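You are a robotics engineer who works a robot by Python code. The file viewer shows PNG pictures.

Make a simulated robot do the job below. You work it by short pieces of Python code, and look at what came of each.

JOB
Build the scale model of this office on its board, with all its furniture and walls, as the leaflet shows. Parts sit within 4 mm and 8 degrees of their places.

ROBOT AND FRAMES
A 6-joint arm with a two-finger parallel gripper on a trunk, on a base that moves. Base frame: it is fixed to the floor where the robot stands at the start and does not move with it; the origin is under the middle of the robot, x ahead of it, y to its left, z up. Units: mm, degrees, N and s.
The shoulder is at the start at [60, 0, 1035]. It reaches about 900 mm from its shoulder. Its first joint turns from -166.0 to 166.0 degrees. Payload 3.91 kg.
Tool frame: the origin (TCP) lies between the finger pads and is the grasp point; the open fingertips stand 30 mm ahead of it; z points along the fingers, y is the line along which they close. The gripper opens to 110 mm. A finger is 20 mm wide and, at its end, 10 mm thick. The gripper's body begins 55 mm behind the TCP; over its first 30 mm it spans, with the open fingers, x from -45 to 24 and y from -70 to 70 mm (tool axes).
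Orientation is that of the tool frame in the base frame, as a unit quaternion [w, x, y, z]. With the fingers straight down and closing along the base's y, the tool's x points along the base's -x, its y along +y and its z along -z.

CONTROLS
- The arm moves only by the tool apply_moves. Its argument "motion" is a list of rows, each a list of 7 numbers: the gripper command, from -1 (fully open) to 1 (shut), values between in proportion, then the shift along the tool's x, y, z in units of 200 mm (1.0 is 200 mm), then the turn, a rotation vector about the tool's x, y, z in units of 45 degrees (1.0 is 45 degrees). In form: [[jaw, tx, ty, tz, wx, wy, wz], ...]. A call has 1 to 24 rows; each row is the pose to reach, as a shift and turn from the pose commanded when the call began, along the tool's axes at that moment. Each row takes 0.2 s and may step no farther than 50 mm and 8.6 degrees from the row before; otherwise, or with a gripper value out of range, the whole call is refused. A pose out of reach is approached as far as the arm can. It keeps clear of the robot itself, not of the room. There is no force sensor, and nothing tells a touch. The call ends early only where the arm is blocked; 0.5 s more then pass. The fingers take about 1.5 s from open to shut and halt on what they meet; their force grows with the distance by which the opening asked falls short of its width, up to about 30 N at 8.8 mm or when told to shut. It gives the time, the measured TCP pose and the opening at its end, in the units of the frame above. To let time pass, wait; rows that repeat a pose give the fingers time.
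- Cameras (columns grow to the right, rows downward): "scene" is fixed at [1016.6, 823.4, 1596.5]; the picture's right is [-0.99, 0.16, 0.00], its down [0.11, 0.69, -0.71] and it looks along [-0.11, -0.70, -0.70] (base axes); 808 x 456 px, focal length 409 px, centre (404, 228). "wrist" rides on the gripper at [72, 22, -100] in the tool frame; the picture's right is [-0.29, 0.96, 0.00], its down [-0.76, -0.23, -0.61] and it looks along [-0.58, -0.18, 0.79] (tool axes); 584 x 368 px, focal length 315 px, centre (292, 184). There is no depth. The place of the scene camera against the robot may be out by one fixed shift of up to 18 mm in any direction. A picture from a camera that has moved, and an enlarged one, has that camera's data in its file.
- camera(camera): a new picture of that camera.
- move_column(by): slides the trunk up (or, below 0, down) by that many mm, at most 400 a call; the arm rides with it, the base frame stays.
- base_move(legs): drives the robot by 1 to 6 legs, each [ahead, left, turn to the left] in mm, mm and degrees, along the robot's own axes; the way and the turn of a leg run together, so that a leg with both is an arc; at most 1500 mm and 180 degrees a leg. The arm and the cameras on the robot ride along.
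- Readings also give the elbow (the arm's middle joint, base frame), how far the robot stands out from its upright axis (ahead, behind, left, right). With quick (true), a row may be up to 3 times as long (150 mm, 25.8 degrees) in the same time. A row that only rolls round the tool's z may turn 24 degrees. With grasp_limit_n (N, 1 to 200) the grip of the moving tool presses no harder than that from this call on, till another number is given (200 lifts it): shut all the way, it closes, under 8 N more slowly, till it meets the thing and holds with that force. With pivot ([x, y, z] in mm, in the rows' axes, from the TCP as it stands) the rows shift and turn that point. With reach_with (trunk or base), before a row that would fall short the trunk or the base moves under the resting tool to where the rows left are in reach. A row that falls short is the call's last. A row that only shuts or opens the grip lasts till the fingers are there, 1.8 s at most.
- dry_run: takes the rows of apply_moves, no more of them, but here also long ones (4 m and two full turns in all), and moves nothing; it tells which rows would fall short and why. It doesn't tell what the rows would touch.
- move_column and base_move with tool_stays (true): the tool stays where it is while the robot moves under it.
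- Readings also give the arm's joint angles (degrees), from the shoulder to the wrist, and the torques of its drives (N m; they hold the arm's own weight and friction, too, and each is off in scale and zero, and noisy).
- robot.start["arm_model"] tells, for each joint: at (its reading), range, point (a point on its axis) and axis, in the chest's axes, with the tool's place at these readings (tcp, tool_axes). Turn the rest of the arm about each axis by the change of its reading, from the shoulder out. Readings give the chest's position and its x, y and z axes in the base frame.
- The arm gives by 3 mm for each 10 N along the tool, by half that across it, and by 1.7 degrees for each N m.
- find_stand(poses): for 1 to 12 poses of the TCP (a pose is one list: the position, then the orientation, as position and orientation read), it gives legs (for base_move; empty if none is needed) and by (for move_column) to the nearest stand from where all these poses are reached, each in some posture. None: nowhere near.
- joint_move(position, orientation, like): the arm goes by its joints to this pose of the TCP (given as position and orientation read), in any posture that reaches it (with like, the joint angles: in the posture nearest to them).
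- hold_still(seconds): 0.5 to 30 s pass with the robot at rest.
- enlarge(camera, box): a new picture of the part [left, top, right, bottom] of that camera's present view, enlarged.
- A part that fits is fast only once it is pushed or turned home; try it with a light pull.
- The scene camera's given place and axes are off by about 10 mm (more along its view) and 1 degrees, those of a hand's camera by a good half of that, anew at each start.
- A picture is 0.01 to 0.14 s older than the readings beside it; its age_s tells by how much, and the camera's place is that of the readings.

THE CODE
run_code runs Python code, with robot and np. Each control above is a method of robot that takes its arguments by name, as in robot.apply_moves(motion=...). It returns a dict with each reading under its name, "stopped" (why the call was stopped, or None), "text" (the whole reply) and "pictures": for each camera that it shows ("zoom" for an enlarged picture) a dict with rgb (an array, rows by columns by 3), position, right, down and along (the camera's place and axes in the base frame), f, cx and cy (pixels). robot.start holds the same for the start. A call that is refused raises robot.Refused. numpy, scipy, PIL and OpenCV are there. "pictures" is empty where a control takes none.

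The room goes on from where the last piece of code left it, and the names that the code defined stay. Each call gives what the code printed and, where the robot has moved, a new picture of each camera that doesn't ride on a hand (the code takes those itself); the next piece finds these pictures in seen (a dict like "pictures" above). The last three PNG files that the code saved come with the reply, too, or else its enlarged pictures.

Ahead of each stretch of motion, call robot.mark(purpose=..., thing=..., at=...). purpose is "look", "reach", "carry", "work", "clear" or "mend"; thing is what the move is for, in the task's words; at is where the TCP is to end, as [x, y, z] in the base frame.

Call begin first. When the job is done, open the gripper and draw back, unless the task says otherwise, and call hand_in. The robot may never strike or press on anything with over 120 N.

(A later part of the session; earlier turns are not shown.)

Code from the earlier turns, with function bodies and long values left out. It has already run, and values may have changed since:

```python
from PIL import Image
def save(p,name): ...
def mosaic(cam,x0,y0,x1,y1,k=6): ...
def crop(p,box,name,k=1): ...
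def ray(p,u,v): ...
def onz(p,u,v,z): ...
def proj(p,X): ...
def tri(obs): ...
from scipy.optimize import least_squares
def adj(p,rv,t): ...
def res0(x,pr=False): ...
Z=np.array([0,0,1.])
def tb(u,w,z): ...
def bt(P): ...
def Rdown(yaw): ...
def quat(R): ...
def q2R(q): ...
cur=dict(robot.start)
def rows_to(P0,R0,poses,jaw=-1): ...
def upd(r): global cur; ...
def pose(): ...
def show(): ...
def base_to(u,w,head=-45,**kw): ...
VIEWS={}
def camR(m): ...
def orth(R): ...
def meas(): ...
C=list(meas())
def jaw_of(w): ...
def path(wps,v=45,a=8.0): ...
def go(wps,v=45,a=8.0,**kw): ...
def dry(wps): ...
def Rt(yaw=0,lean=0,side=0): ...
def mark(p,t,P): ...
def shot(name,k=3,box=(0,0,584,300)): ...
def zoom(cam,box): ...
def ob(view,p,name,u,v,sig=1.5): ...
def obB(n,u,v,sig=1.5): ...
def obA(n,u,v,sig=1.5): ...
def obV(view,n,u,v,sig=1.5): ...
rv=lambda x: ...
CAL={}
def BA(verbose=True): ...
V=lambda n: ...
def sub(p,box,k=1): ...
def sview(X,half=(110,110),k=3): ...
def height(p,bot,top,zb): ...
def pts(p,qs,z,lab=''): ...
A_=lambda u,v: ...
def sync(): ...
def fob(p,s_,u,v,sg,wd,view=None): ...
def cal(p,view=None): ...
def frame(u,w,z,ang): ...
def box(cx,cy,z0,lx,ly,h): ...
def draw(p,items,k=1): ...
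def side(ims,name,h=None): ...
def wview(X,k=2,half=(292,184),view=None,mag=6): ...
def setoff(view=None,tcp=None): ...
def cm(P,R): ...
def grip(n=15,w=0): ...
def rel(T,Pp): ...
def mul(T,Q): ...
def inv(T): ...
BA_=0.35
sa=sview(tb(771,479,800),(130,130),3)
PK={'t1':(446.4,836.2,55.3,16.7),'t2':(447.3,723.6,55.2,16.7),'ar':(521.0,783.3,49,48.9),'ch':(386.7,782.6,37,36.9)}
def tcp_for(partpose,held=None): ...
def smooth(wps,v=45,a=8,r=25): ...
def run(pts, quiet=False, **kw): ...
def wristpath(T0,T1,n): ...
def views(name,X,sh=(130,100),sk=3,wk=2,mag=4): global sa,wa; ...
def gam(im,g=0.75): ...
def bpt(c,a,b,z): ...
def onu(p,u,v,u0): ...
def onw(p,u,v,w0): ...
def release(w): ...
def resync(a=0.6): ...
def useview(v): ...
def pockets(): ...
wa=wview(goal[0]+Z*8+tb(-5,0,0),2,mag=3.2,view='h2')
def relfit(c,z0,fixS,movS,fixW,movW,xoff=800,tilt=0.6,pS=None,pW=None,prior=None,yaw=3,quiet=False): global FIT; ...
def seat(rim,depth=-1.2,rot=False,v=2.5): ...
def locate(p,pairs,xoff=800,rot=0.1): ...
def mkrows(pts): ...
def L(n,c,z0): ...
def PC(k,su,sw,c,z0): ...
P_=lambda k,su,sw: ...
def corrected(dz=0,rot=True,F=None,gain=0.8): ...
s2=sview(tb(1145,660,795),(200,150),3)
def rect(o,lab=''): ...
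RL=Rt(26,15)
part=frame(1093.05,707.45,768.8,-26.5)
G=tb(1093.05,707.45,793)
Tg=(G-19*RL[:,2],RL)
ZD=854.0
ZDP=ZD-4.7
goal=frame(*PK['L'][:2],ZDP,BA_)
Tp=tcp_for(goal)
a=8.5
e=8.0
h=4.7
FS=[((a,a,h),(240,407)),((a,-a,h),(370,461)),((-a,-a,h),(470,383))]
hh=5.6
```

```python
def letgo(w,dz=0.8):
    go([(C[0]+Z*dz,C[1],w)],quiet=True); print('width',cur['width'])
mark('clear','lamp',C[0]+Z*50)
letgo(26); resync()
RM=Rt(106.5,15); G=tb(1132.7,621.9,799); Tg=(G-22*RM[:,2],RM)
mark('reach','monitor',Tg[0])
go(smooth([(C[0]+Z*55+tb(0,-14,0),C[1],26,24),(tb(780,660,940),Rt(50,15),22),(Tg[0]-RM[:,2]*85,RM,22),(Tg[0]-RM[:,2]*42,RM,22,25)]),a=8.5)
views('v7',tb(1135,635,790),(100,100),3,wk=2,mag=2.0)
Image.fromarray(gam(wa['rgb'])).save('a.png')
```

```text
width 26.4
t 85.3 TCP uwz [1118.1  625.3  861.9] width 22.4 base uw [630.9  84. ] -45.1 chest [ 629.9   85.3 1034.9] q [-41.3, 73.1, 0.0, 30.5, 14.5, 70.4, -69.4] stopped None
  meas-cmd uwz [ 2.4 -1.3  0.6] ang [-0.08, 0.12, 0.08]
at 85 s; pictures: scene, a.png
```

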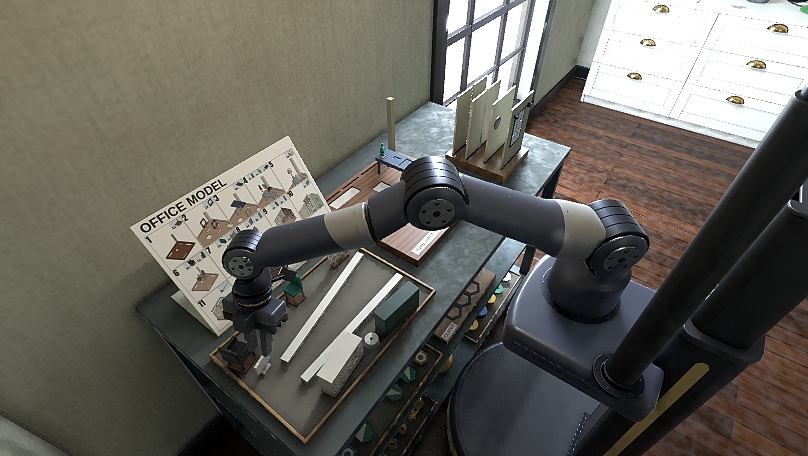

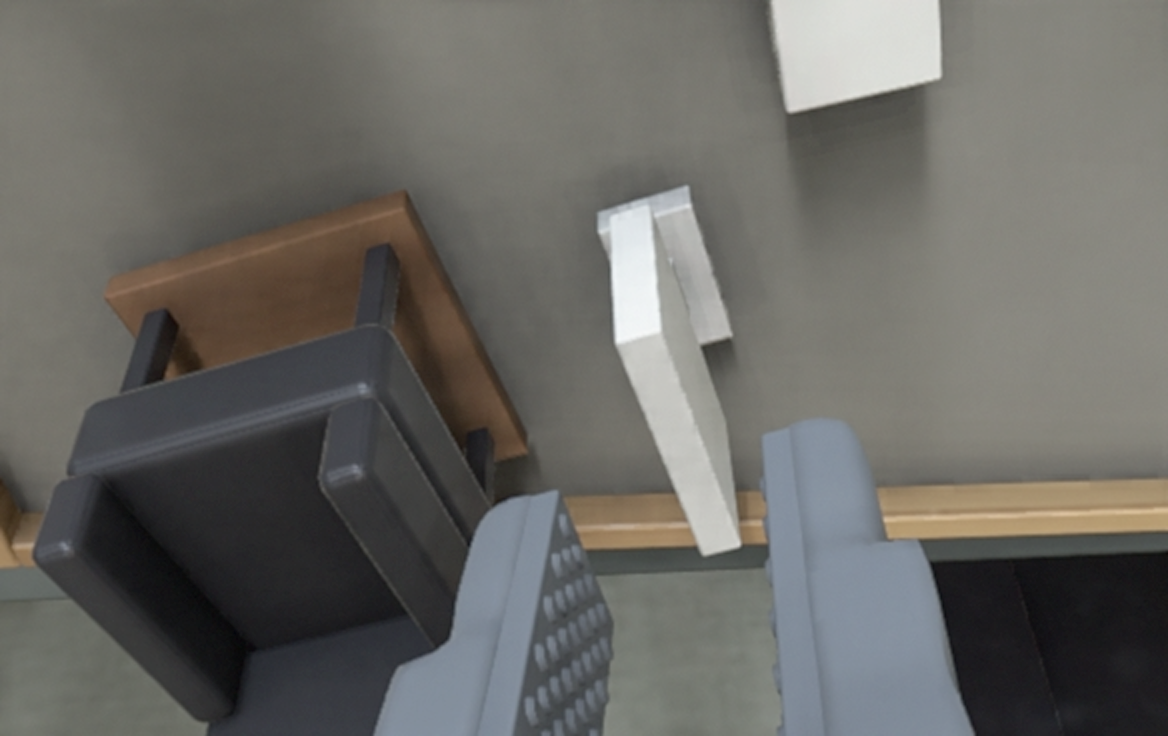

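```python
for n,a_,b_ in [('m0',(616,346),(942,326)),('m1',(661,335),(983,338)),('m2',(703,556),(744,630)),('m3',(741,546),(789,644)),('m4',(690,205),(1057,570)),('m5',(732,336),(942,753)),('a0',(406,205),(833,382)),('a1',(528,453),(596,737))]:
    ob('v7',wa,'x'+n,*a_,3); ob('S',s2,'x'+n,*b_,4)
ob('v7',wa,'xc2c',787,113,3)
BA(False); X=CAL['X']; print(bt(CAL['tv']['v7'][0]-VIEWS['v7']['tcp'][0]))
for n in('m0','m1','m2','m3','m4','m5','a0','a1'): print(n,bt(X['x'+n]))
mt=np.mean([bt(X['xm%d'%i]) for i in range(4)],0); print(mt)
w7=cal(wa); cb_=rect(pts(w7,[(598,233),(690,205),(732,336)],bt(X['xm4'])[2]),'mon base')
ca=rect(pts(w7,[(104,298),(406,205),(528,453)],bt(X['xa0'])[2]),'armchair base')
```

```text
[-0.2 -0.2 -0. ]
m0 [1115.   629.9  811.5]
m1 [1113.3  624.5  812. ]
m2 [1152.7  619.   810.9]
m3 [1150.9  613.6  811. ]
m4 [1119.4  618.4  773.8]
m5 [1142.4  611.8  773.4]
a0 [1118.5  658.5  773.8]
a1 [1164.5  645.9  773.8]
[1133.   621.7  811.3]
 [[1123.6, 631.9, 773.8], [1119.6, 618.6, 773.8], [1142.2, 612.0, 773.8]]
mon base centre [1132.9  621.9  773.8] sides 13.9 23.6 angles 73.3 -16.3
 [[1131.7, 704.5, 773.8], [1118.3, 658.3, 773.8], [1164.6, 646.0, 773.8]]
armchair base centre [1148.1  675.2  773.8] sides 48.0 47.8 angles 73.8 -14.9
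at 85 s; pictures: none, as the robot has not moved
```

```python
useview('v7'); C[1]=orth(C[1]+meas()[1]); ZF=768.8
part=frame(1132.95,621.8,ZF,-16.2); RM=Rt(106.2,15)
G=tb(1132.95,621.8,799); Tg=(G-22*RM[:,2],RM)
mark('reach','monitor',Tg[0])
go([(Tg[0]-RM[:,2]*14,RM,20,16),(Tg[0],RM,20,8)])
grip(14)
HELD=rel(Tg,part)
ZDP=ZD-3.8; PK['M']=(441.5,784.1,15.,25.)
goal=frame(*PK['M'][:2],ZDP,BA_+90); Tp=tcp_for(goal); print(bt(Tp[0]),bt(Tp[1][:,2]*100))
mark('carry','monitor',Tp[0])
go(smooth([(C[0]+Z*95+tb(-20,-10,0),C[1],None,30),(tb(680,700,950),Tp[1]),(Tp[0]+Z*45+tb(0,-10,0),Tp[1]),(Tp[0]+Z*10+tb(0,-1,0),Tp[1],None,16)]),a=8.5)
views('h5',goal[0]+Z*10,(70,70),5,mag=5)
side([gam(sa['rgb']),wa['rgb']],'a.png')
```

```text
t 86.6 TCP uwz [1124.5  623.   820.3] width 20.0 base uw [630.9  84. ] -45.1 chest [ 630.    85.3 1034.9] q [-41.9, 77.4, 0.0, 29.0, 14.7, 67.5, -69.1] stopped None
  meas-cmd uwz [-2.6 -0.1 -0.2] ang [0.05, 0.06, -0.14]
width 5.1 None
[441.5 778.4 901.7] [ -0.2  25.9 -96.6]
t 94.5 TCP uwz [437.7 776.7 911.6] width 5.0 base uw [630.9  84. ] -45.1 chest [ 629.    86.1 1034.8] q [18.3, 59.7, 0.0, 48.5, 5.2, 57.5, -20.3] stopped None
  meas-cmd uwz [-4.3 -0.3  0.3] ang [0.01, -0.29, 0.16]
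at 95 s; pictures: scene, a.png
```

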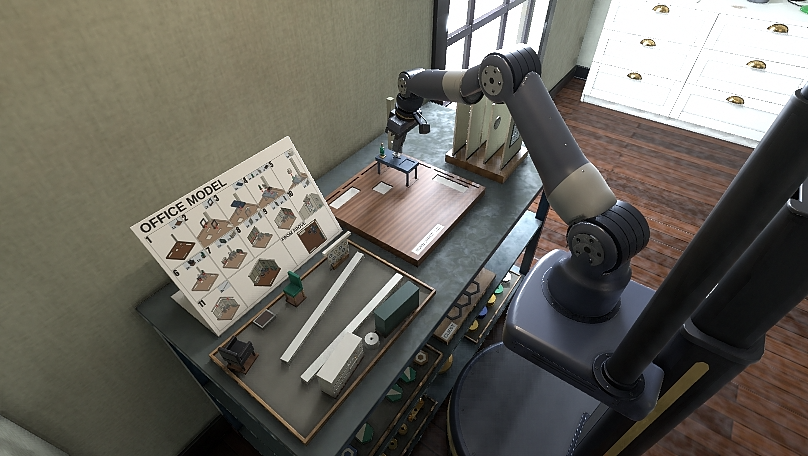

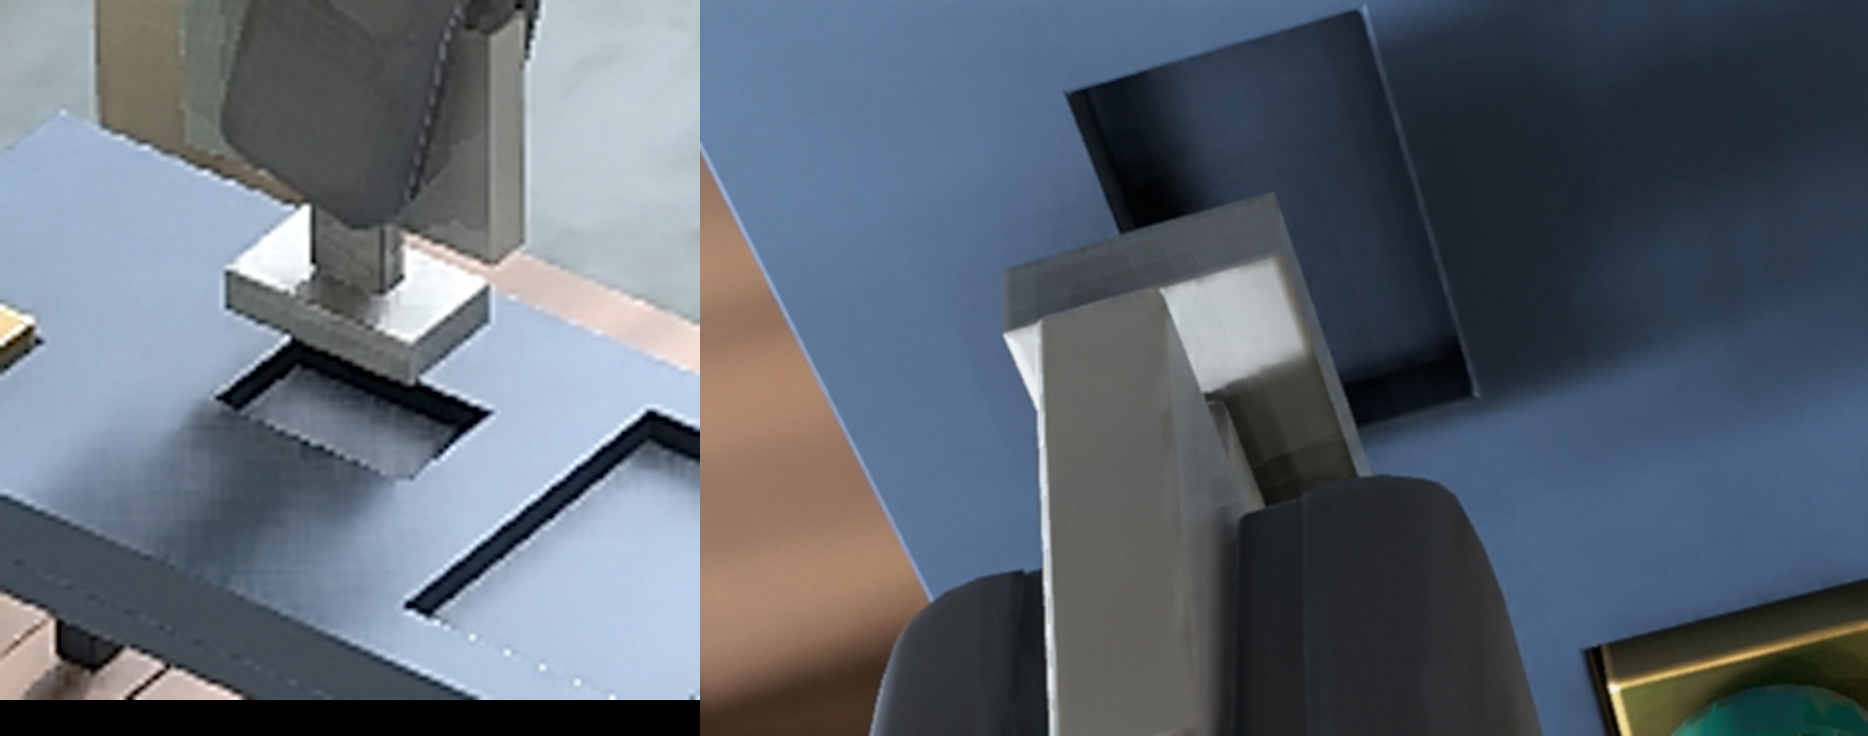

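```python
a,b=7.5,12.5;e,g=7.0,12.0;h=3.8
relfit(PK['M'],ZDP,[((a,b,h),(213,398)),((a,-b,h),(409,482)),((-a,-b,h),(497,412))],
 [((e,g,5),(223,269)),((e,-g,5),(413,347)),((-e,-g,5),(491,284)),((e,g,0),(225,306)),((e,-g,0),(413,386)),((-e,-g,0),(491,322))],
 [((-a,-b,h),(1063,93)),((a,-b,h),(1366,5)),((a,b,h),(1480,397))],
 [((-e,-g,0),(1002,270)),((e,-g,0),(1274,191)),((-e,-g,5),(1002,334)),((e,-g,5),(1282,254)),(((e,-g,0),(e,g,0)),(1371,472))],xoff=700)
go([corrected(5.6)+(None,3)])
views('h5b',goal[0]+Z*6,(70,70),5,mag=5)
side([gam(sa['rgb']),gam(wa['rgb'])],'a.png')
```

```text
offset uwz [-5.47, 3.49, 10.57] +- [0.17, 0.24, 0.31] rot(u,w,z) [-0.56, -0.23, 0.31] +- [0.51, 0.47, 0.43]
scene shift [-0.3  0.2  0.2] wrist shift [-1.2  2.6 -0.5] res [1.4, 0.6, -0.1, -1.1, -1.0, 0.1, 0.9, -0.3, -0.8, -0.6, -0.1, -0.5, 0.4, 1.1, -0.6, 0.0, 0.0, 0.5, 1.6, -0.3, -1.0, 0.7, -0.2, -0.4, -0.6, -0.2, 0.3, -0.0, -0.1, 0.1, -0.1, 0.3, 0.6]
t 95.5 TCP uwz [442.5 775.3 907.9] width 5.0 base uw [630.9  84. ] -45.1 chest [ 629.1   86.2 1034.8] q [18.0, 59.7, 0.0, 49.3, 5.3, 57.0, -19.5] stopped None
  meas-cmd uwz [-3.3  0.7  0.9] ang [-0.18, -0.07, -0.03]
at 95 s; pictures: scene, a.png
```

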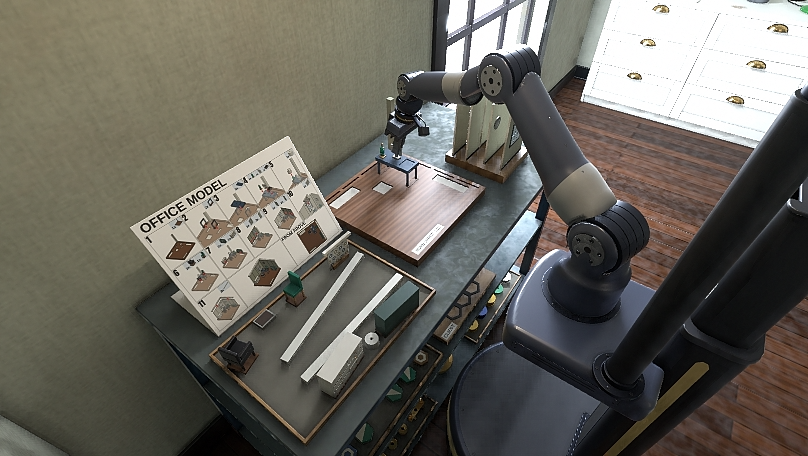

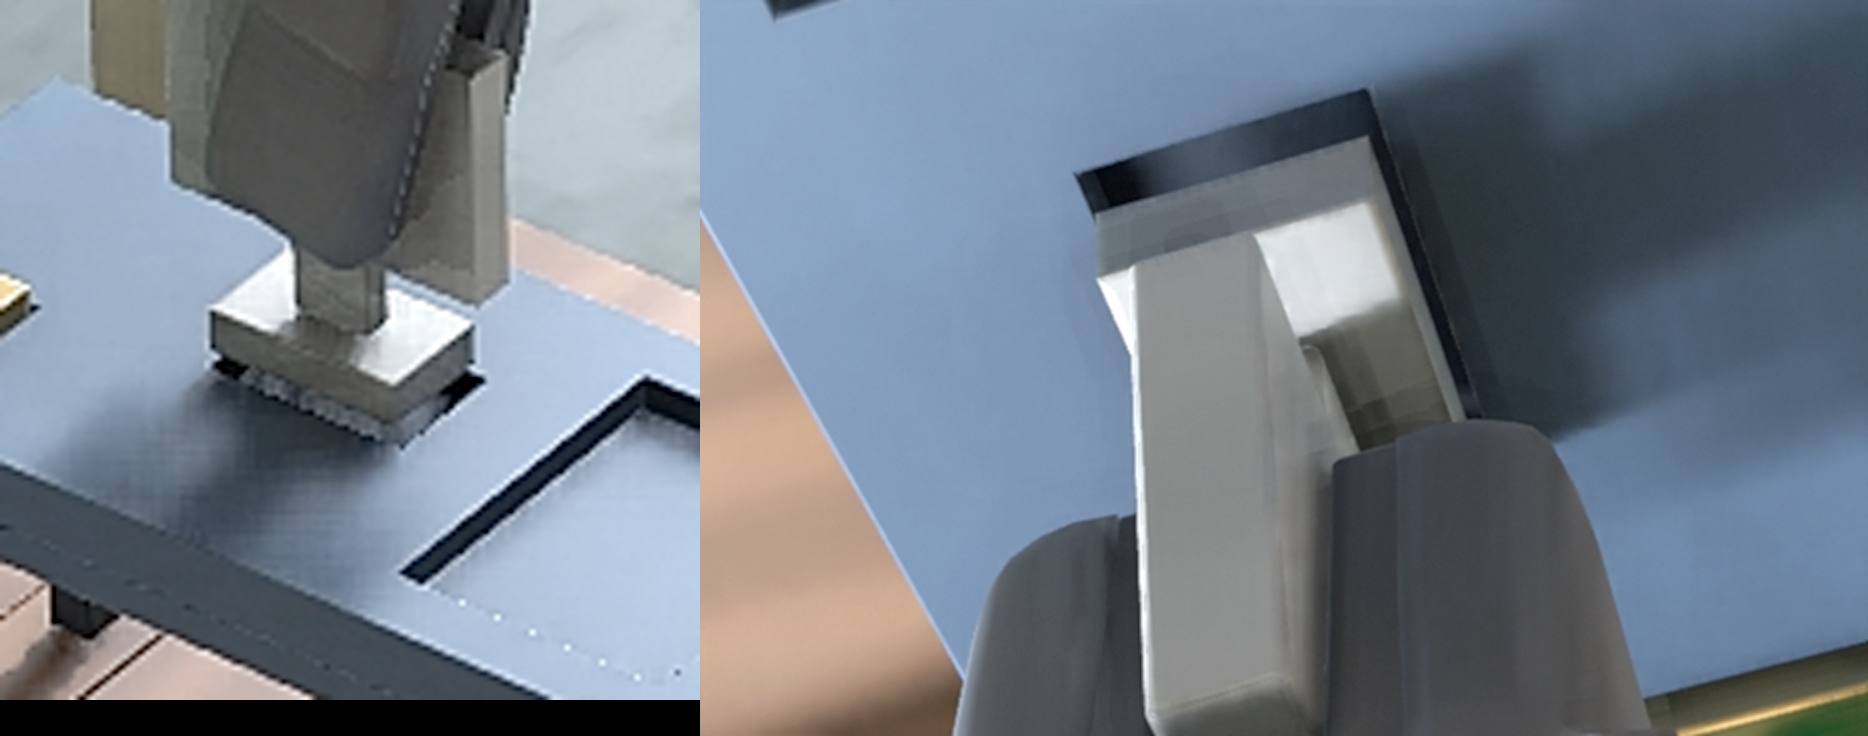

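```python
relfit(PK['M'],ZDP,[((a,b,h),(207,366)),((a,-b,h),(403,449)),((-a,-b,h),(490,380))],
 [((e,g,5),(208,310)),((e,-g,5),(395,388)),((-e,-g,5),(474,325)),((e,g,0),(210,347)),((e,-g,0),(395,426)),((-e,-g,0),(474,362))],
 [((-a,-b,h),(1072,173)),((a,-b,h),(1371,86)),(((a,-b,h),(a,b,h)),(1483,418))],
 [((-e,-g,0),(1094,213)),((e,-g,0),(1368,135)),((-e,-g,5),(1095,278)),((e,-g,5),(1376,198)),(((e,-g,0),(e,g,0)),(1466,418))],xoff=700)
mark('work','monitor',corrected(0,False)[0])
seat(4.8,-1.0)
views('h5c',goal[0]+Z*6,(70,70),3,wk=1,mag=5)
side([gam(sa['rgb']),gam(wa['rgb'])],'a.png')
```

```text
offset uwz [-0.09, 0.89, 5.54] +- [0.16, 0.24, 0.31] rot(u,w,z) [-0.18, -0.1, -0.22] +- [0.46, 0.46, 0.4]
scene shift [-0.4  0.1  0.4] wrist shift [-1.3  1.5 -1. ] res [1.2, 0.5, -0.2, -0.7, -0.8, 0.0, 0.4, -0.6, -0.6, -0.7, 0.2, -0.6, -0.0, 0.8, -0.3, 0.3, 0.4, 0.8, 1.0, -0.1, -1.2, 0.1, 0.1, -0.0, 0.2, -0.1, -0.2, 0.2, -0.0, -0.3, 0.1, 0.2]
t 96.4 TCP uwz [442.  774.4 903.7] width 5.0 base uw [630.9  84. ] -45.1 chest [ 629.1   86.1 1034.9] q [18.0, 59.9, 0.0, 50.0, 5.4, 56.1, -19.8] stopped None
  meas-cmd uwz [-3.2  0.2  2.8] ang [-0.34, -0.0, 0.03]
torque change [0.79, 2.34, 0.05, 1.18, -0.19, 0.1, 0.0]
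at 96 s; pictures: scene, a.png
```

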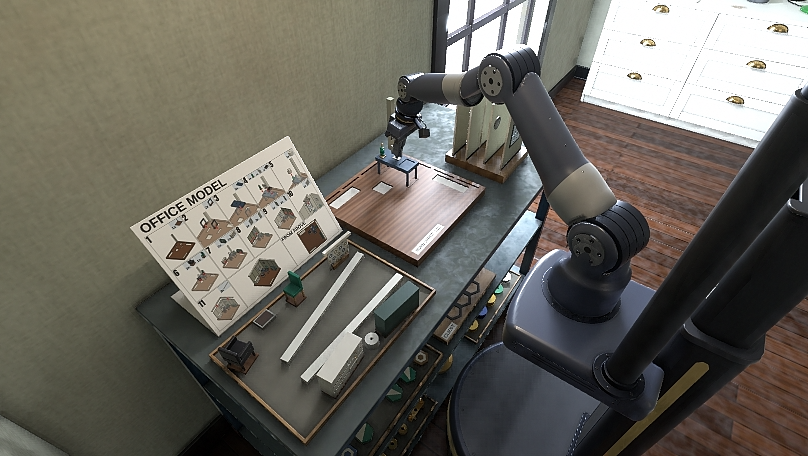

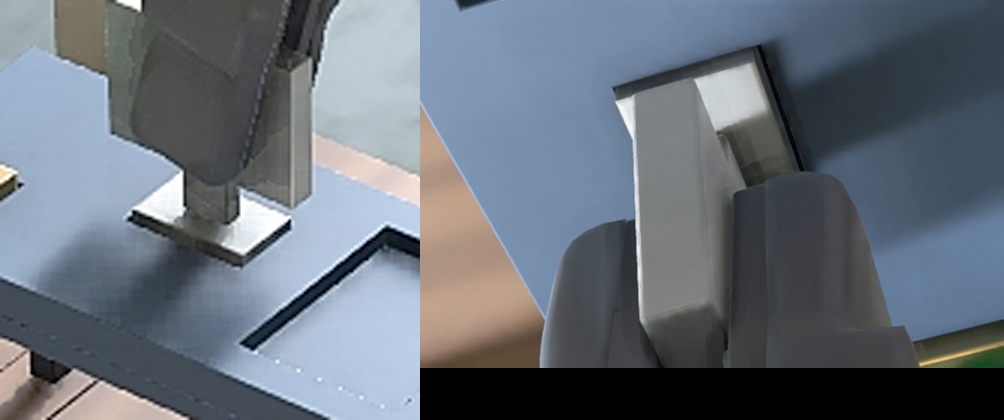

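```python
mark('clear','monitor',C[0]+Z*50)
letgo(18); resync()
RK=Rt(2.6,10); tip=tb(1052,716.8,ZF+5.0); Tg=(tip-30*RK[:,2],RK)
mark('reach','flat box',Tg[0])
go(smooth([(C[0]+Z*45+tb(0,-12,0),C[1],18,24),(tb(780,700,935),RK,56),(Tg[0]-RK[:,2]*95,RK,56),(Tg[0]-RK[:,2]*35,RK,56,22)]),a=8.5)
views('v8',tb(1052,712,778),(100,100),3,wk=2,mag=2.6)
Image.fromarray(gam(wa['rgb'])).save('a.png')
```

```text
width 18.2
t 102.2 TCP uwz [1053.6  703.   839.5] width 56.2 base uw [630.9  84. ] -45.1 chest [ 630.5   86.2 1035.8] q [-38.8, 77.8, 0.0, 24.2, -6.4, 70.2, 38.3] stopped None
  meas-cmd uwz [ 2.  -1.6  0.9] ang [0.01, -0.3, -0.36]
at 102 s; pictures: scene, a.png
```

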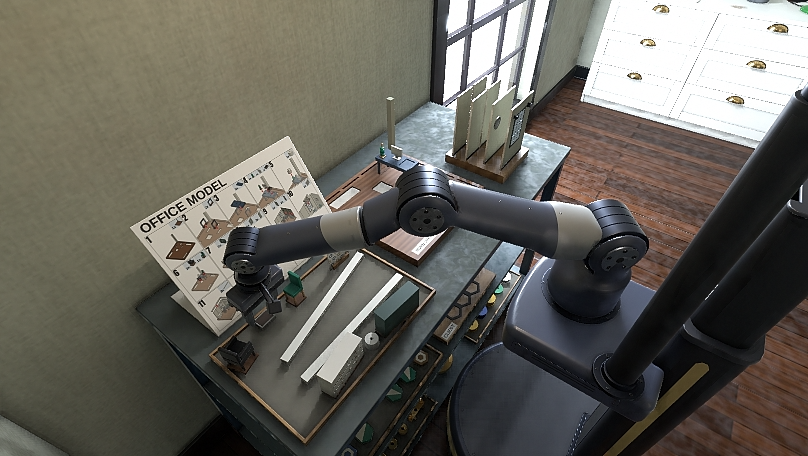

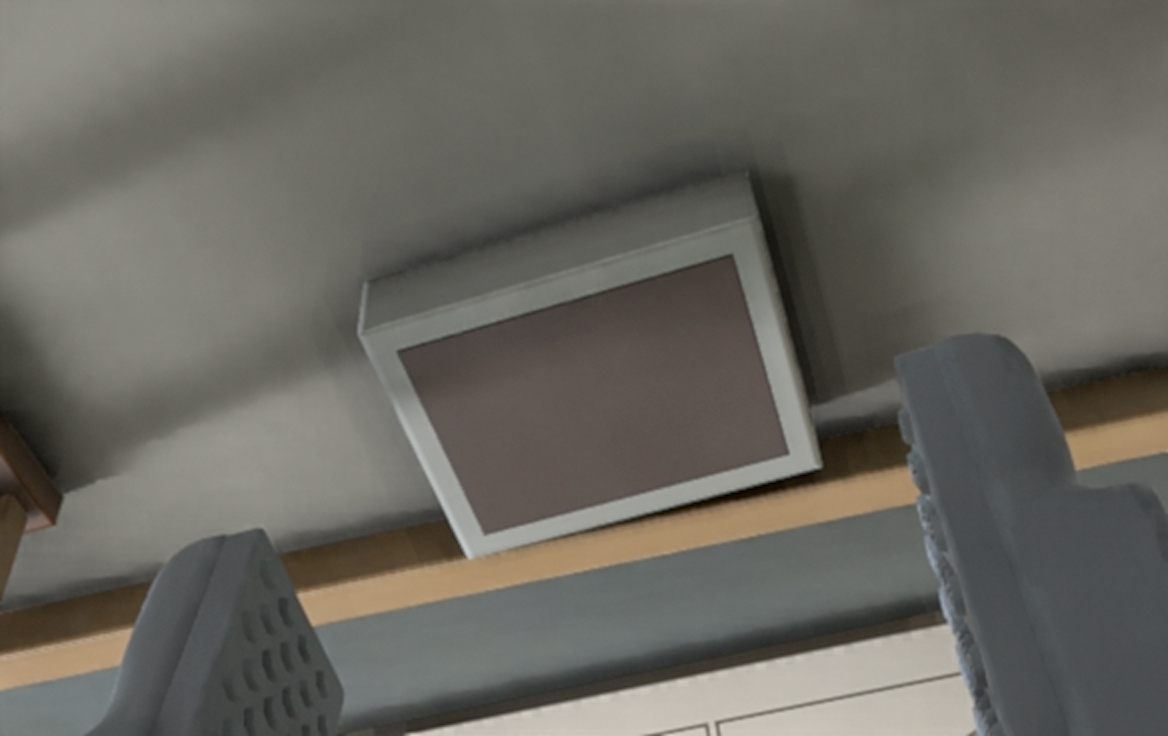

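```python
for n,a_ in [('k0',(396,350)),('k1',(733,254)),('k2',(483,535)),('k3',(790,454))]: ob('v8',wa,'x'+n,*a_,2.5)
BA(False); X=CAL['X']; print(bt(CAL['tv']['v8'][0]-VIEWS['v8']['tcp'][0]))
kk=np.array([bt(X['xk%d'%i]) for i in range(4)]); print(kk,kk.mean(0))
w8=cal(wa); zk=kk[:,2].mean()
o=pts(w8,[(357,335),(758,218),(823,467),(467,558)],zk-0.3); ck=rect(o); print(o.mean(0),height(w8,(758,218),(749,171),zk-0.3))
```

```text
[-0.2  0.2 -0. ]
[[1034.   704.   779.2]
 [1069.5  703.   778.4]
 [1034.7  731.2  777.6]
 [1070.7  729.4  777.8]] [1052.2  716.9  778.3]
 [[1030.4, 702.0, 778.0], [1072.7, 700.0, 778.0], [1074.1, 732.1, 778.0], [1031.8, 733.8, 778.0]]
 centre [1052.2  717.1  778. ] sides 42.3 32.1 angles 177.3 87.6
[1052.2  717.   778. ] (array([1072.7,  700. ,  778. ]), array([1072.7,  700. ,  768.8]))
at 102 s; pictures: none, as the robot has not moved
```

```python
useview('v8'); C[1]=orth(C[1]+meas()[1])
part=frame(1052.2,717.0,ZF,-2.55); RK=Rt(2.55,10)
tip=tb(1052.2,717.0,ZF+4.9); Tg=(tip-30*RK[:,2],RK)
mark('reach','flat box',Tg[0])
go([(Tg[0]-RK[:,2]*10+tb(1,0,0),RK,54,14),(Tg[0]+tb(1,0,0),RK,54,5)])
Tm=meas(); print(bt(Tm[0]-Tg[0]))
grip(16)
HELD=rel((Tg[0]+Z*(Tm[0][2]-Tg[0][2])*0.6,RK),part)
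PK['B']=(445.9,742.1,43.3,33.2)
goal=frame(*PK['B'][:2],ZDP,BA_); Tp=tcp_for(goal); print(bt(Tp[0]),bt(Tp[1][:,2]*100))
mark('carry','flat box',Tp[0])
resync()
go(smooth([(C[0]+Z*115+tb(-10,-25,0),C[1],None,30),(tb(680,700,945),Tp[1]),(Tp[0]+Z*45+tb(0,-10,0),Tp[1]),(Tp[0]+Z*10+tb(1,-1,0),Tp[1],None,12)]),a=8.5)
views('h6',goal[0]+Z*10,(80,70),5,mag=3.4)
side([gam(sa['rgb']),gam(wa['rgb'])],'a.png')
```

```text
t 103.5 TCP uwz [1051.3  713.1  803.1] width 54.0 base uw [630.9  84. ] -45.1 chest [ 630.5   86.2 1035.8] q [-38.0, 82.5, 0.0, 20.7, -5.8, 68.6, 37.1] stopped None
  meas-cmd uwz [-1.5  2.  -1.1] ang [0.17, 0.35, 0.31]
[-0.5  2.  -1.1]
width 41.3 None
[445.9 736.9 884. ] [ -0.1  17.4 -98.5]
t 110.2 TCP uwz [449.3 736.4 891.5] width 41.3 base uw [630.9  84. ] -45.1 chest [ 629.7   86.3 1035.2] q [18.2, 56.8, 0.0, 57.2, 3.6, 56.4, -19.7] stopped None
  meas-cmd uwz [ 1.3 -0.1 -2.6] ang [-0.02, -0.08, 0.22]
at 110 s; pictures: scene, a.png
```

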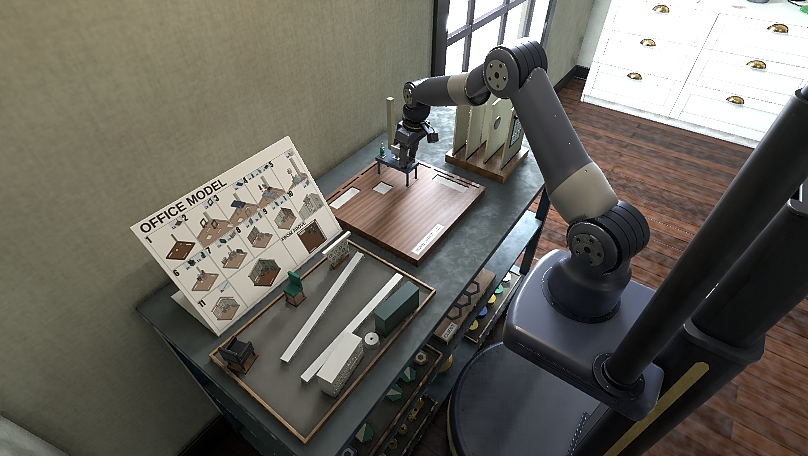

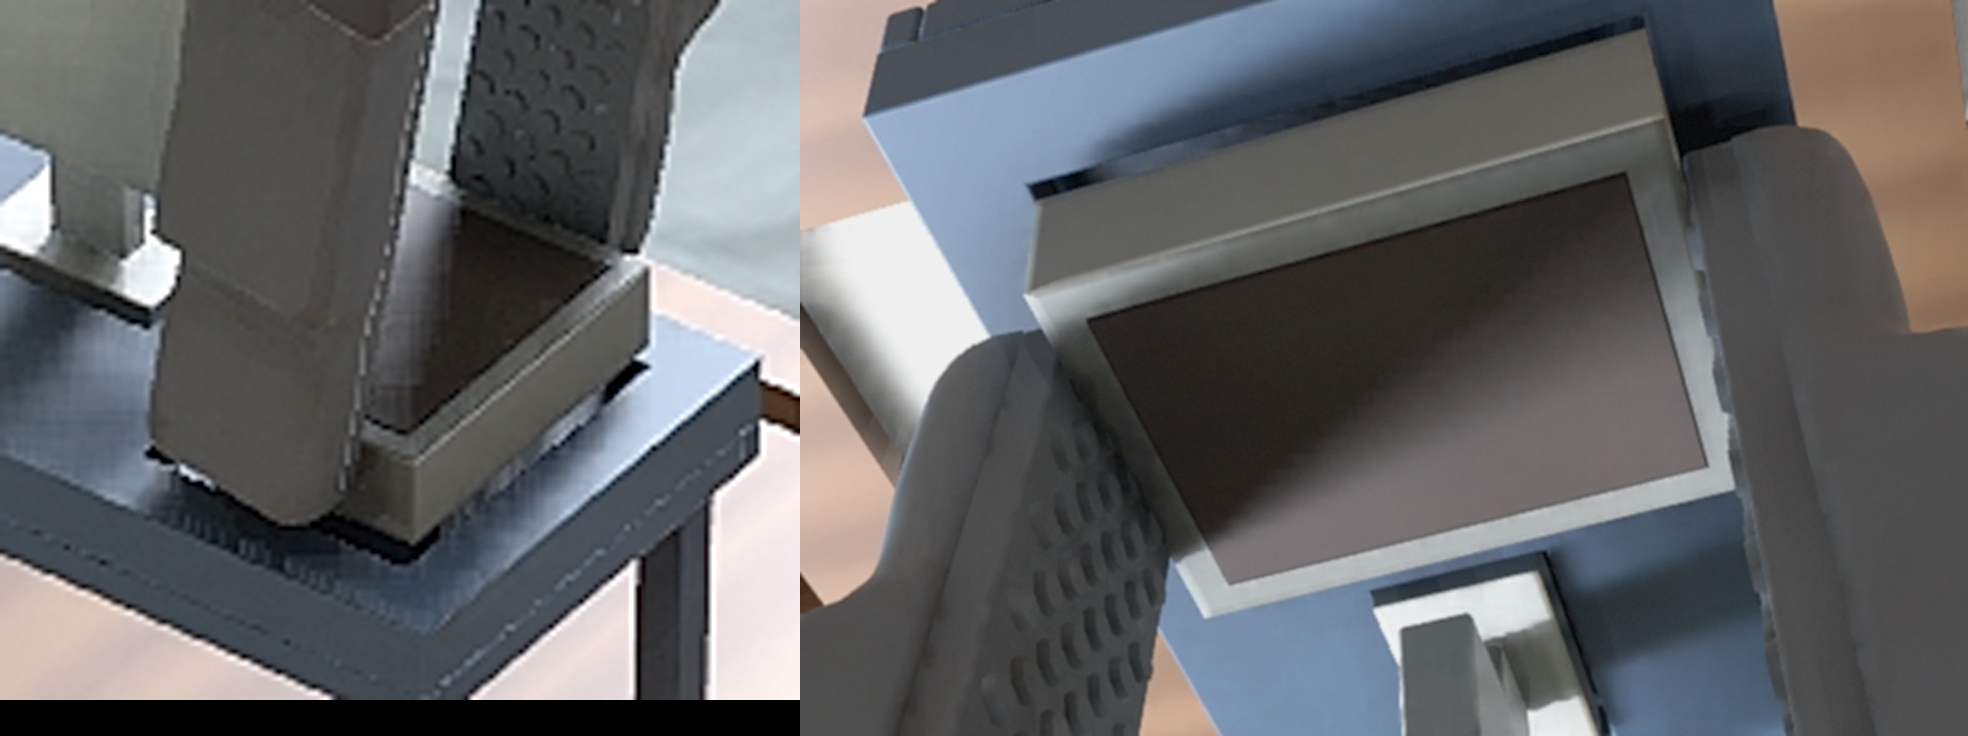

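```python
a,b=21.55,16.55;e,g=21.0,16.0;h=3.8;hh=10
relfit(PK['B'],ZDP,[((a,b,h),(143,455)),((a,-b,h),(404,567)),((-a,-b,h),(651,365))],
 [((e,-g,hh),(414,459)),((-e,-g,hh),(652,265)),((e,-g,0),(414,546)),((-e,-g,0),(650,346))],
 [((-a,-b,h),(1023,185)),((a,-b,h),(1645,13))],
 [((-e,-g,0),(1036,202)),((e,-g,0),(1646,29)),((-e,-g,hh),(1024,294)),((e,-g,hh),(1667,117)),((-e,g,hh),(1208,619))],xoff=800);
```

```text
offset uwz [0.88, -1.36, 7.11] +- [0.19, 0.22, 0.32] rot(u,w,z) [-0.18, -0.09, 0.53] +- [0.38, 0.31, 0.25]
scene shift [-0.5  0.1  0.3] wrist shift [-1.8  1.3  0.4] res [0.2, -0.2, 1.1, -0.6, -0.1, 0.2, 0.1, 1.1, -0.6, 0.1, -0.1, -1.0, -0.4, 0.3, 1.8, -0.3, -0.8, 0.4, -0.0, -0.2, 1.0, -0.9, -0.6, 0.8, -0.3, 0.3, -0.5, -0.0]
at 110 s; pictures: none, as the robot has not moved
```

```python
go([corrected(5.2,gain=0.7)+(None,3)])
views('h6b',goal[0]+Z*8,(80,70),5,mag=3.4)
side([gam(sa['rgb']),gam(wa['rgb'])],'a.png')
```

```text
t 110.9 TCP uwz [447.2 736.9 891. ] width 41.3 base uw [630.9  84. ] -45.1 chest [ 629.7   86.3 1035.2] q [18.2, 57.0, 0.0, 57.1, 3.5, 56.4, -19.2] stopped None
  meas-cmd uwz [ 0.8  0.1 -1. ] ang [-0.12, -0.17, 0.21]
at 111 s; pictures: scene, a.png
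```

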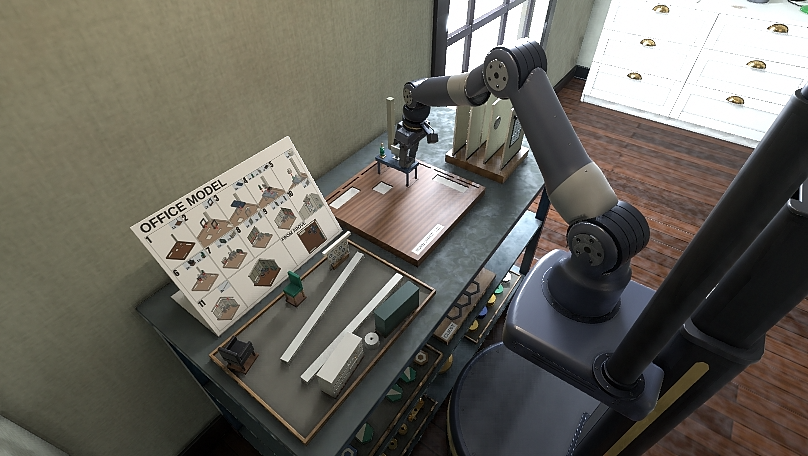

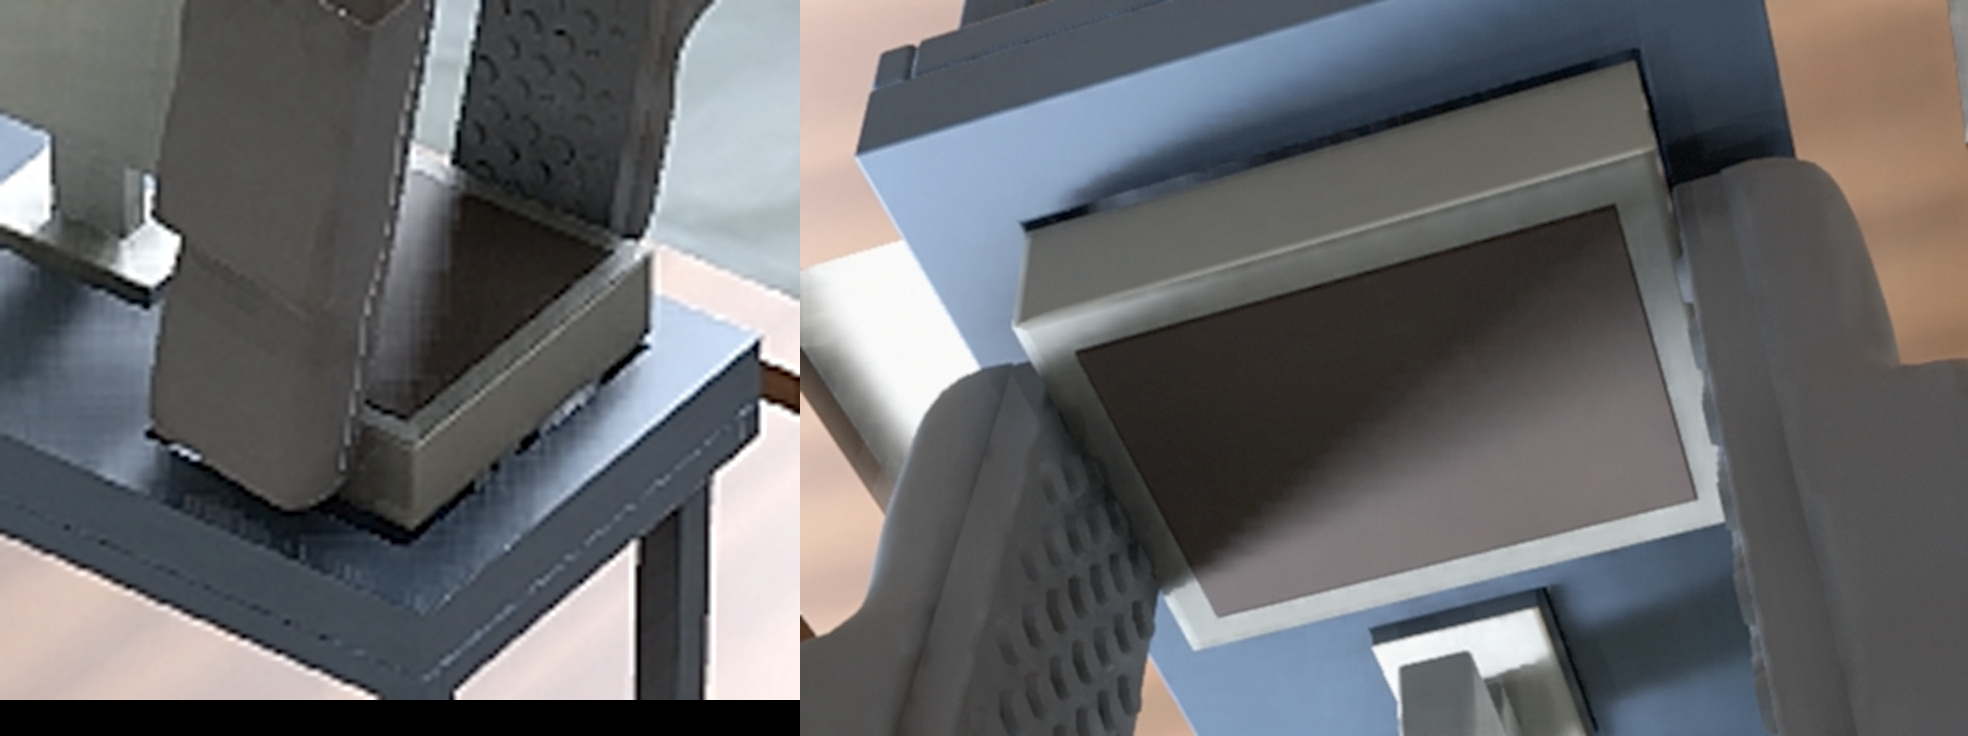

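```python
relfit(PK['B'],ZDP,[((a,b,h),(143,435)),((a,-b,h),(404,547)),((-a,-b,h),(651,345))],
 [((e,-g,hh),(415,445)),((-e,-g,hh),(653,250)),((e,-g,0),(414,532)),((-e,-g,0),(651,332))],
 [((-a,-b,h),(1017,223)),((a,-b,h),(1638,48))],
 [((-e,-g,0),(1025,233)),((e,-g,0),(1635,60)),((-e,-g,hh),(1013,326)),((e,-g,hh),(1656,149)),((-e,g,hh),(1197,651))],xoff=800);
mark('work','flat box',corrected(0,False)[0])
seat(4.6,0.0)
views('h6c',goal[0]+Z*8,(80,70),3,wk=1,mag=3.4)
side([gam(sa['rgb']),gam(wa['rgb'])],'a.png')
```

```text
offset uwz [0.51, -1.3, 6.31] +- [0.17, 0.21, 0.31] rot(u,w,z) [-0.15, -0.11, 0.16] +- [0.37, 0.31, 0.24]
scene shift [-0.5  0.1  0.4] wrist shift [-0.9  0.1  0. ] res [0.1, -0.1, 1.1, -0.5, -0.2, 0.3, -0.5, 0.7, -0.2, 0.4, -0.1, -1.5, -0.0, 0.1, 1.0, -0.0, -0.5, 0.1, 0.1, 0.1, 1.0, -0.7, -0.6, 0.6, -0.4, -0.0, -0.3, -0.2]
t 111.9 TCP uwz [447.4 738.1 885.1] width 41.3 base uw [630.9  84. ] -45.1 chest [ 629.7   86.3 1035.3] q [18.2, 57.8, 0.0, 56.6, 3.6, 56.1, -19.3] stopped None
  meas-cmd uwz [ 0.9 -0.  -0.3] ang [-0.1, -0.09, 0.17]
torque change [0.7, 0.61, 0.03, 1.03, -0.06, -0.04, -0.06]
at 112 s; pictures: scene, a.png
```

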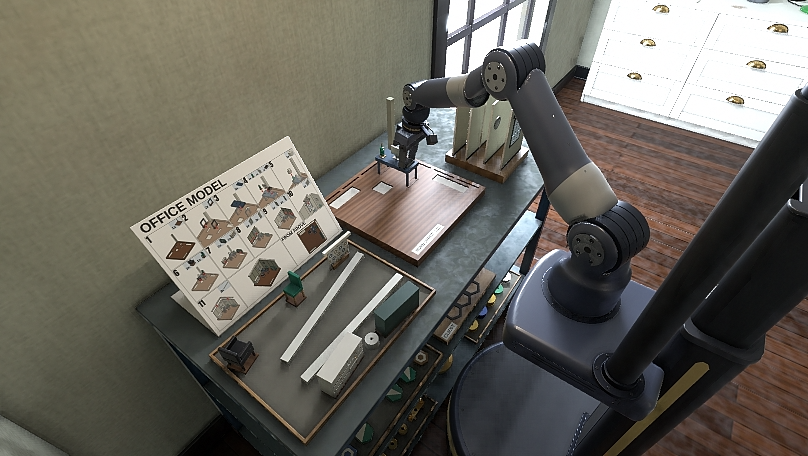

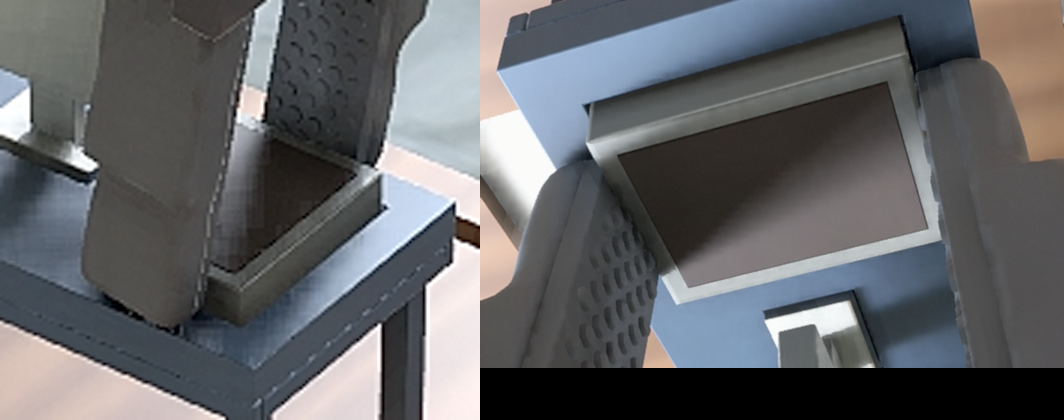

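```python
s3=sview(tb(958,470,785),(130,110),4); Image.fromarray(s3['rgb']).save('a.png')
```

```text
at 112 s; pictures: a.png
```

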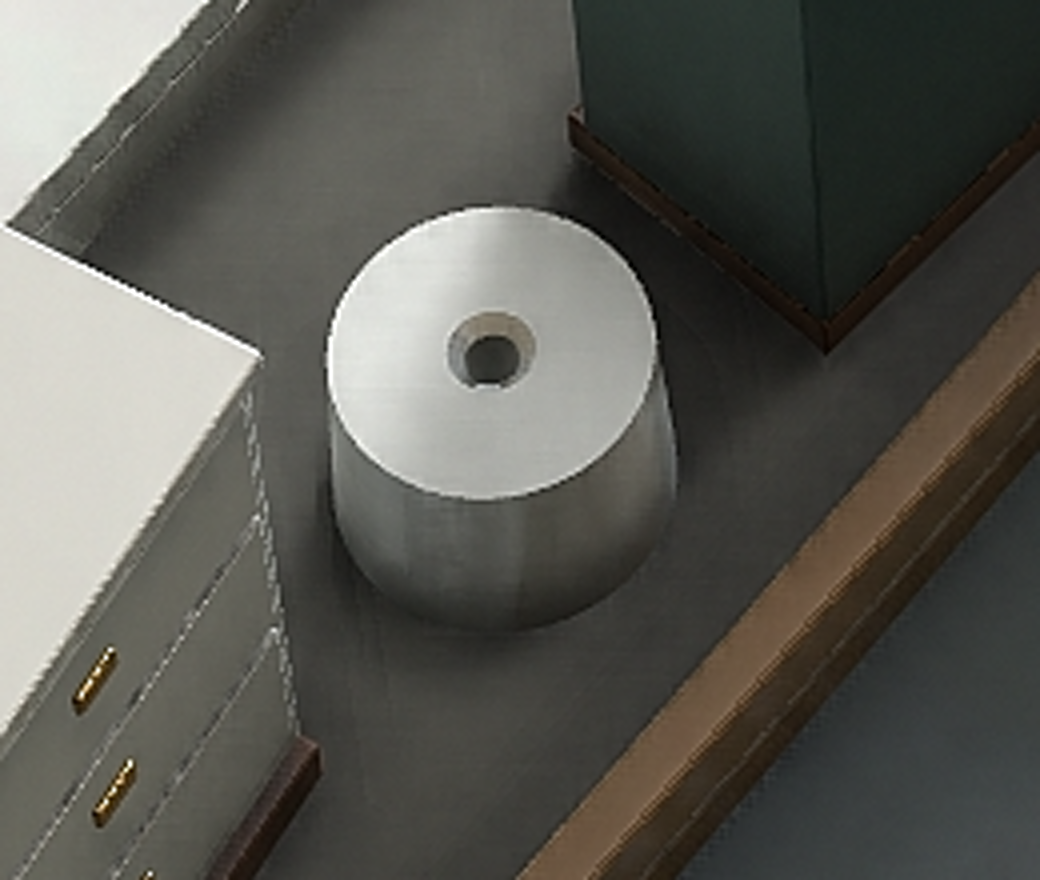

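```python
def circ(p,qs,z):
    o=np.array([bt(onz(p,u,v,z))[:2] for u,v in qs]); s=least_squares(lambda x:np.linalg.norm(o-x[:2],axis=1)-x[2],[*o.mean(0),10]); return s.x
cb=circ(s3,[(333,510),(370,582),(430,620),(505,633),(580,612),(645,555),(679,470)],ZF); print(cb)
for z in(786,788,790): print(z,circ(s3,[(328,355),(657,350),(495,205),(488,499),(375,462),(610,452),(612,245),(380,248)],z))
pts(s3,[(262,354),(5,224)],840,'dresser top');pts(s3,[(517,878),(1040,268)],779,'rim inner'); pts(s3,[(567,117),(826,320)],773.8,'sideboard base')
mark('clear','flat box',C[0]+Z*50)
letgo(52,0.2); resync()
RH=Rt(90,8); Tg=(tb(cb[0],cb[1],779.5)-30*RH[:,2],RH)
mark('reach','lamp shade',Tg[0])
go(smooth([(C[0]+Z*55+tb(0,-12,0),C[1],52,24),(tb(760,570,935),Rt(60,8),46),(Tg[0]-RH[:,2]*110,RH,46),(Tg[0]-RH[:,2]*72,RH,46,20)]),a=8.5)
views('v9',tb(cb[0],cb[1],785),(100,100),3,wk=2,mag=2.2)
Image.fromarray(wa['rgb']).save('a.png')
```

```text
[954.4 476.   16. ]
786 [952.4 477.6  15.2]
788 [953.3 476.8  15.1]
790 [954.2 475.9  15.1]
dresser top [[987.6, 470.4, 840.0], [990.7, 496.6, 840.0]]
rim inner [[989.1, 445.8, 779.0], [913.1, 444.6, 779.0]]
sideboard base [[923.6, 492.8, 773.8], [926.6, 459.6, 773.8]]
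width 52.3
t 117.7 TCP uwz [941.4 475.  883.1] width 45.6 base uw [630.9  84. ] -45.1 chest [ 631.6   85.  1034.6] q [-40.3, 39.2, 0.0, 93.4, 9.1, 42.6, -56.1] stopped None
  meas-cmd uwz [ 0.8 -0.7  2.1] ang [0.13, -0.0, 0.02]
at 118 s; pictures: scene, a.png
```

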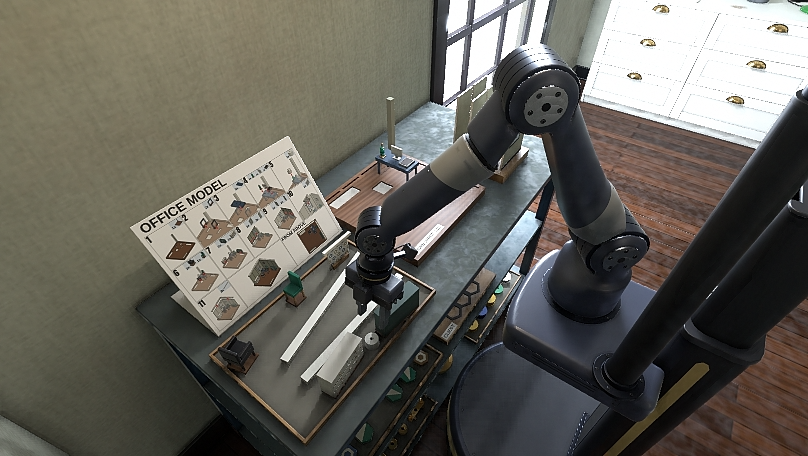

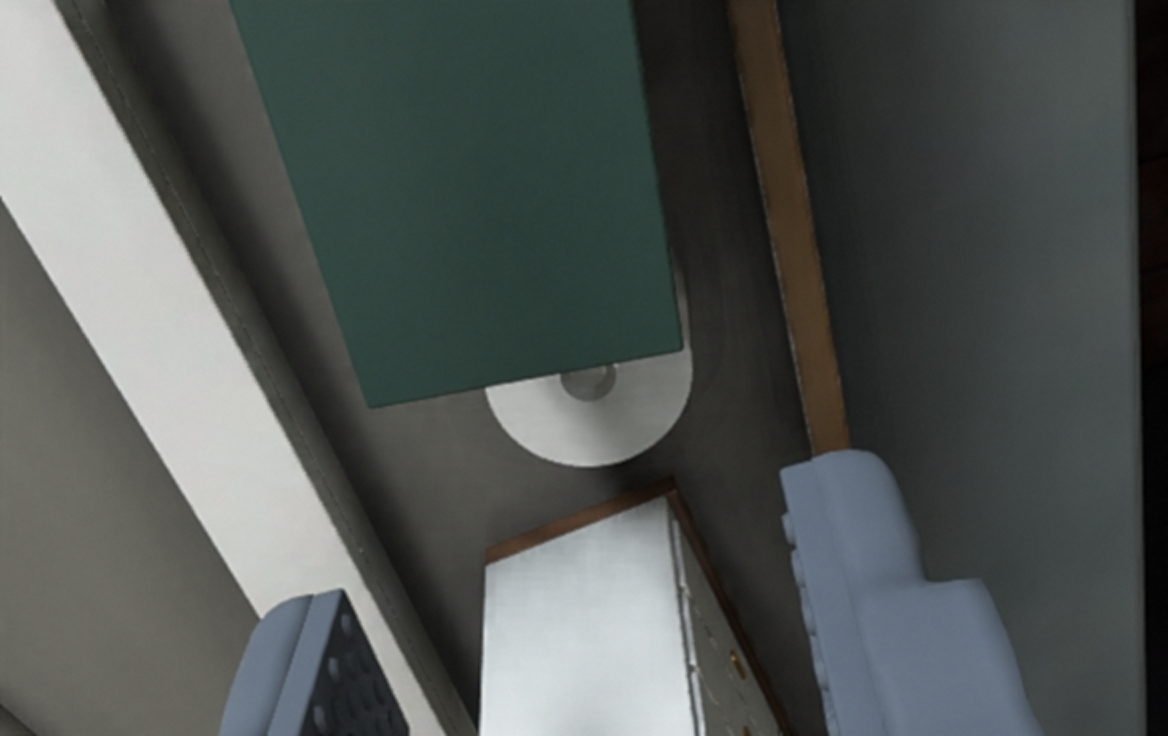

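```python
X=CAL['X']; Tl=locate(wa,[(X['xsb3'],(368,408)),(X['xsb1'],(683,350))],xoff=0)
print(circ(wa,[(486,395),(510,440),(550,462),(592,467),(640,455),(680,420),(692,375)],790.2))
resync(); C[0]=(C[0]+Tl[0])/2
part=frame(954.3,475.9,ZF,0); Tg=(tb(954.3,476.2,780.3)-30*RH[:,2],RH)
mark('reach','lamp shade',Tg[0])
go([(Tg[0]-RH[:,2]*14,RH,42,22),(Tg[0],RH,42,7)])
Tm=meas(); grip(14)
HELD=rel((Tg[0]+(Tm[0]-Tg[0])*np.array([1,1,1])*0.5,RH),part)
ZL=ZDP+35.5; LC=(459.6,826.0)
goal=frame(*LC,ZL,90); Tp=tcp_for(goal); print(bt(Tp[0]),bt(Tp[1][:,2]*100))
mark('carry','lamp shade',Tp[0])
resync()
go(smooth([(C[0]-RH[:,2]*115,C[1],None,30),(tb(640,680,975),Tp[1]),(Tp[0]+Z*48+tb(0,-8,0),Tp[1]),(Tp[0]+Z*23+tb(1,0,0),Tp[1],None,10)]),a=8.5)
views('h7',goal[0]+Z*15,(80,80),5,mag=3.4)
side([gam(sa['rgb']),gam(wa['rgb'])],'a.png')
```

```text
located TCP [943.4 477.3 878.3] shift [ 2.4  2.  -4.3] res [0.4, 0.6, -0.4, -0.6]
[953.2 475.2  15. ]
t 119.2 TCP uwz [948.2 477.8 811.7] width 41.8 base uw [630.9  84. ] -45.1 chest [ 631.7   85.1 1034.6] q [-41.0, 48.8, 0.0, 92.8, 11.0, 33.4, -57.9] stopped None
  meas-cmd uwz [-1.6  1.2  1.1] ang [-0.1, 0.09, -0.01]
width 29.8 None
[458.7 821.  927.5] [ -0.   13.9 -99. ]
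t 127.0 TCP uwz [458.1 820.2 947.8] width 29.8 base uw [630.9  84. ] -45.1 chest [ 629.4   85.9 1034.5] q [15.1, 69.8, 0.0, 21.4, 2.3, 80.9, -15.2] stopped None
  meas-cmd uwz [-2.2 -1.  -2.6] ang [-0.25, 0.13, -0.04]
at 127 s; pictures: scene, a.png
```

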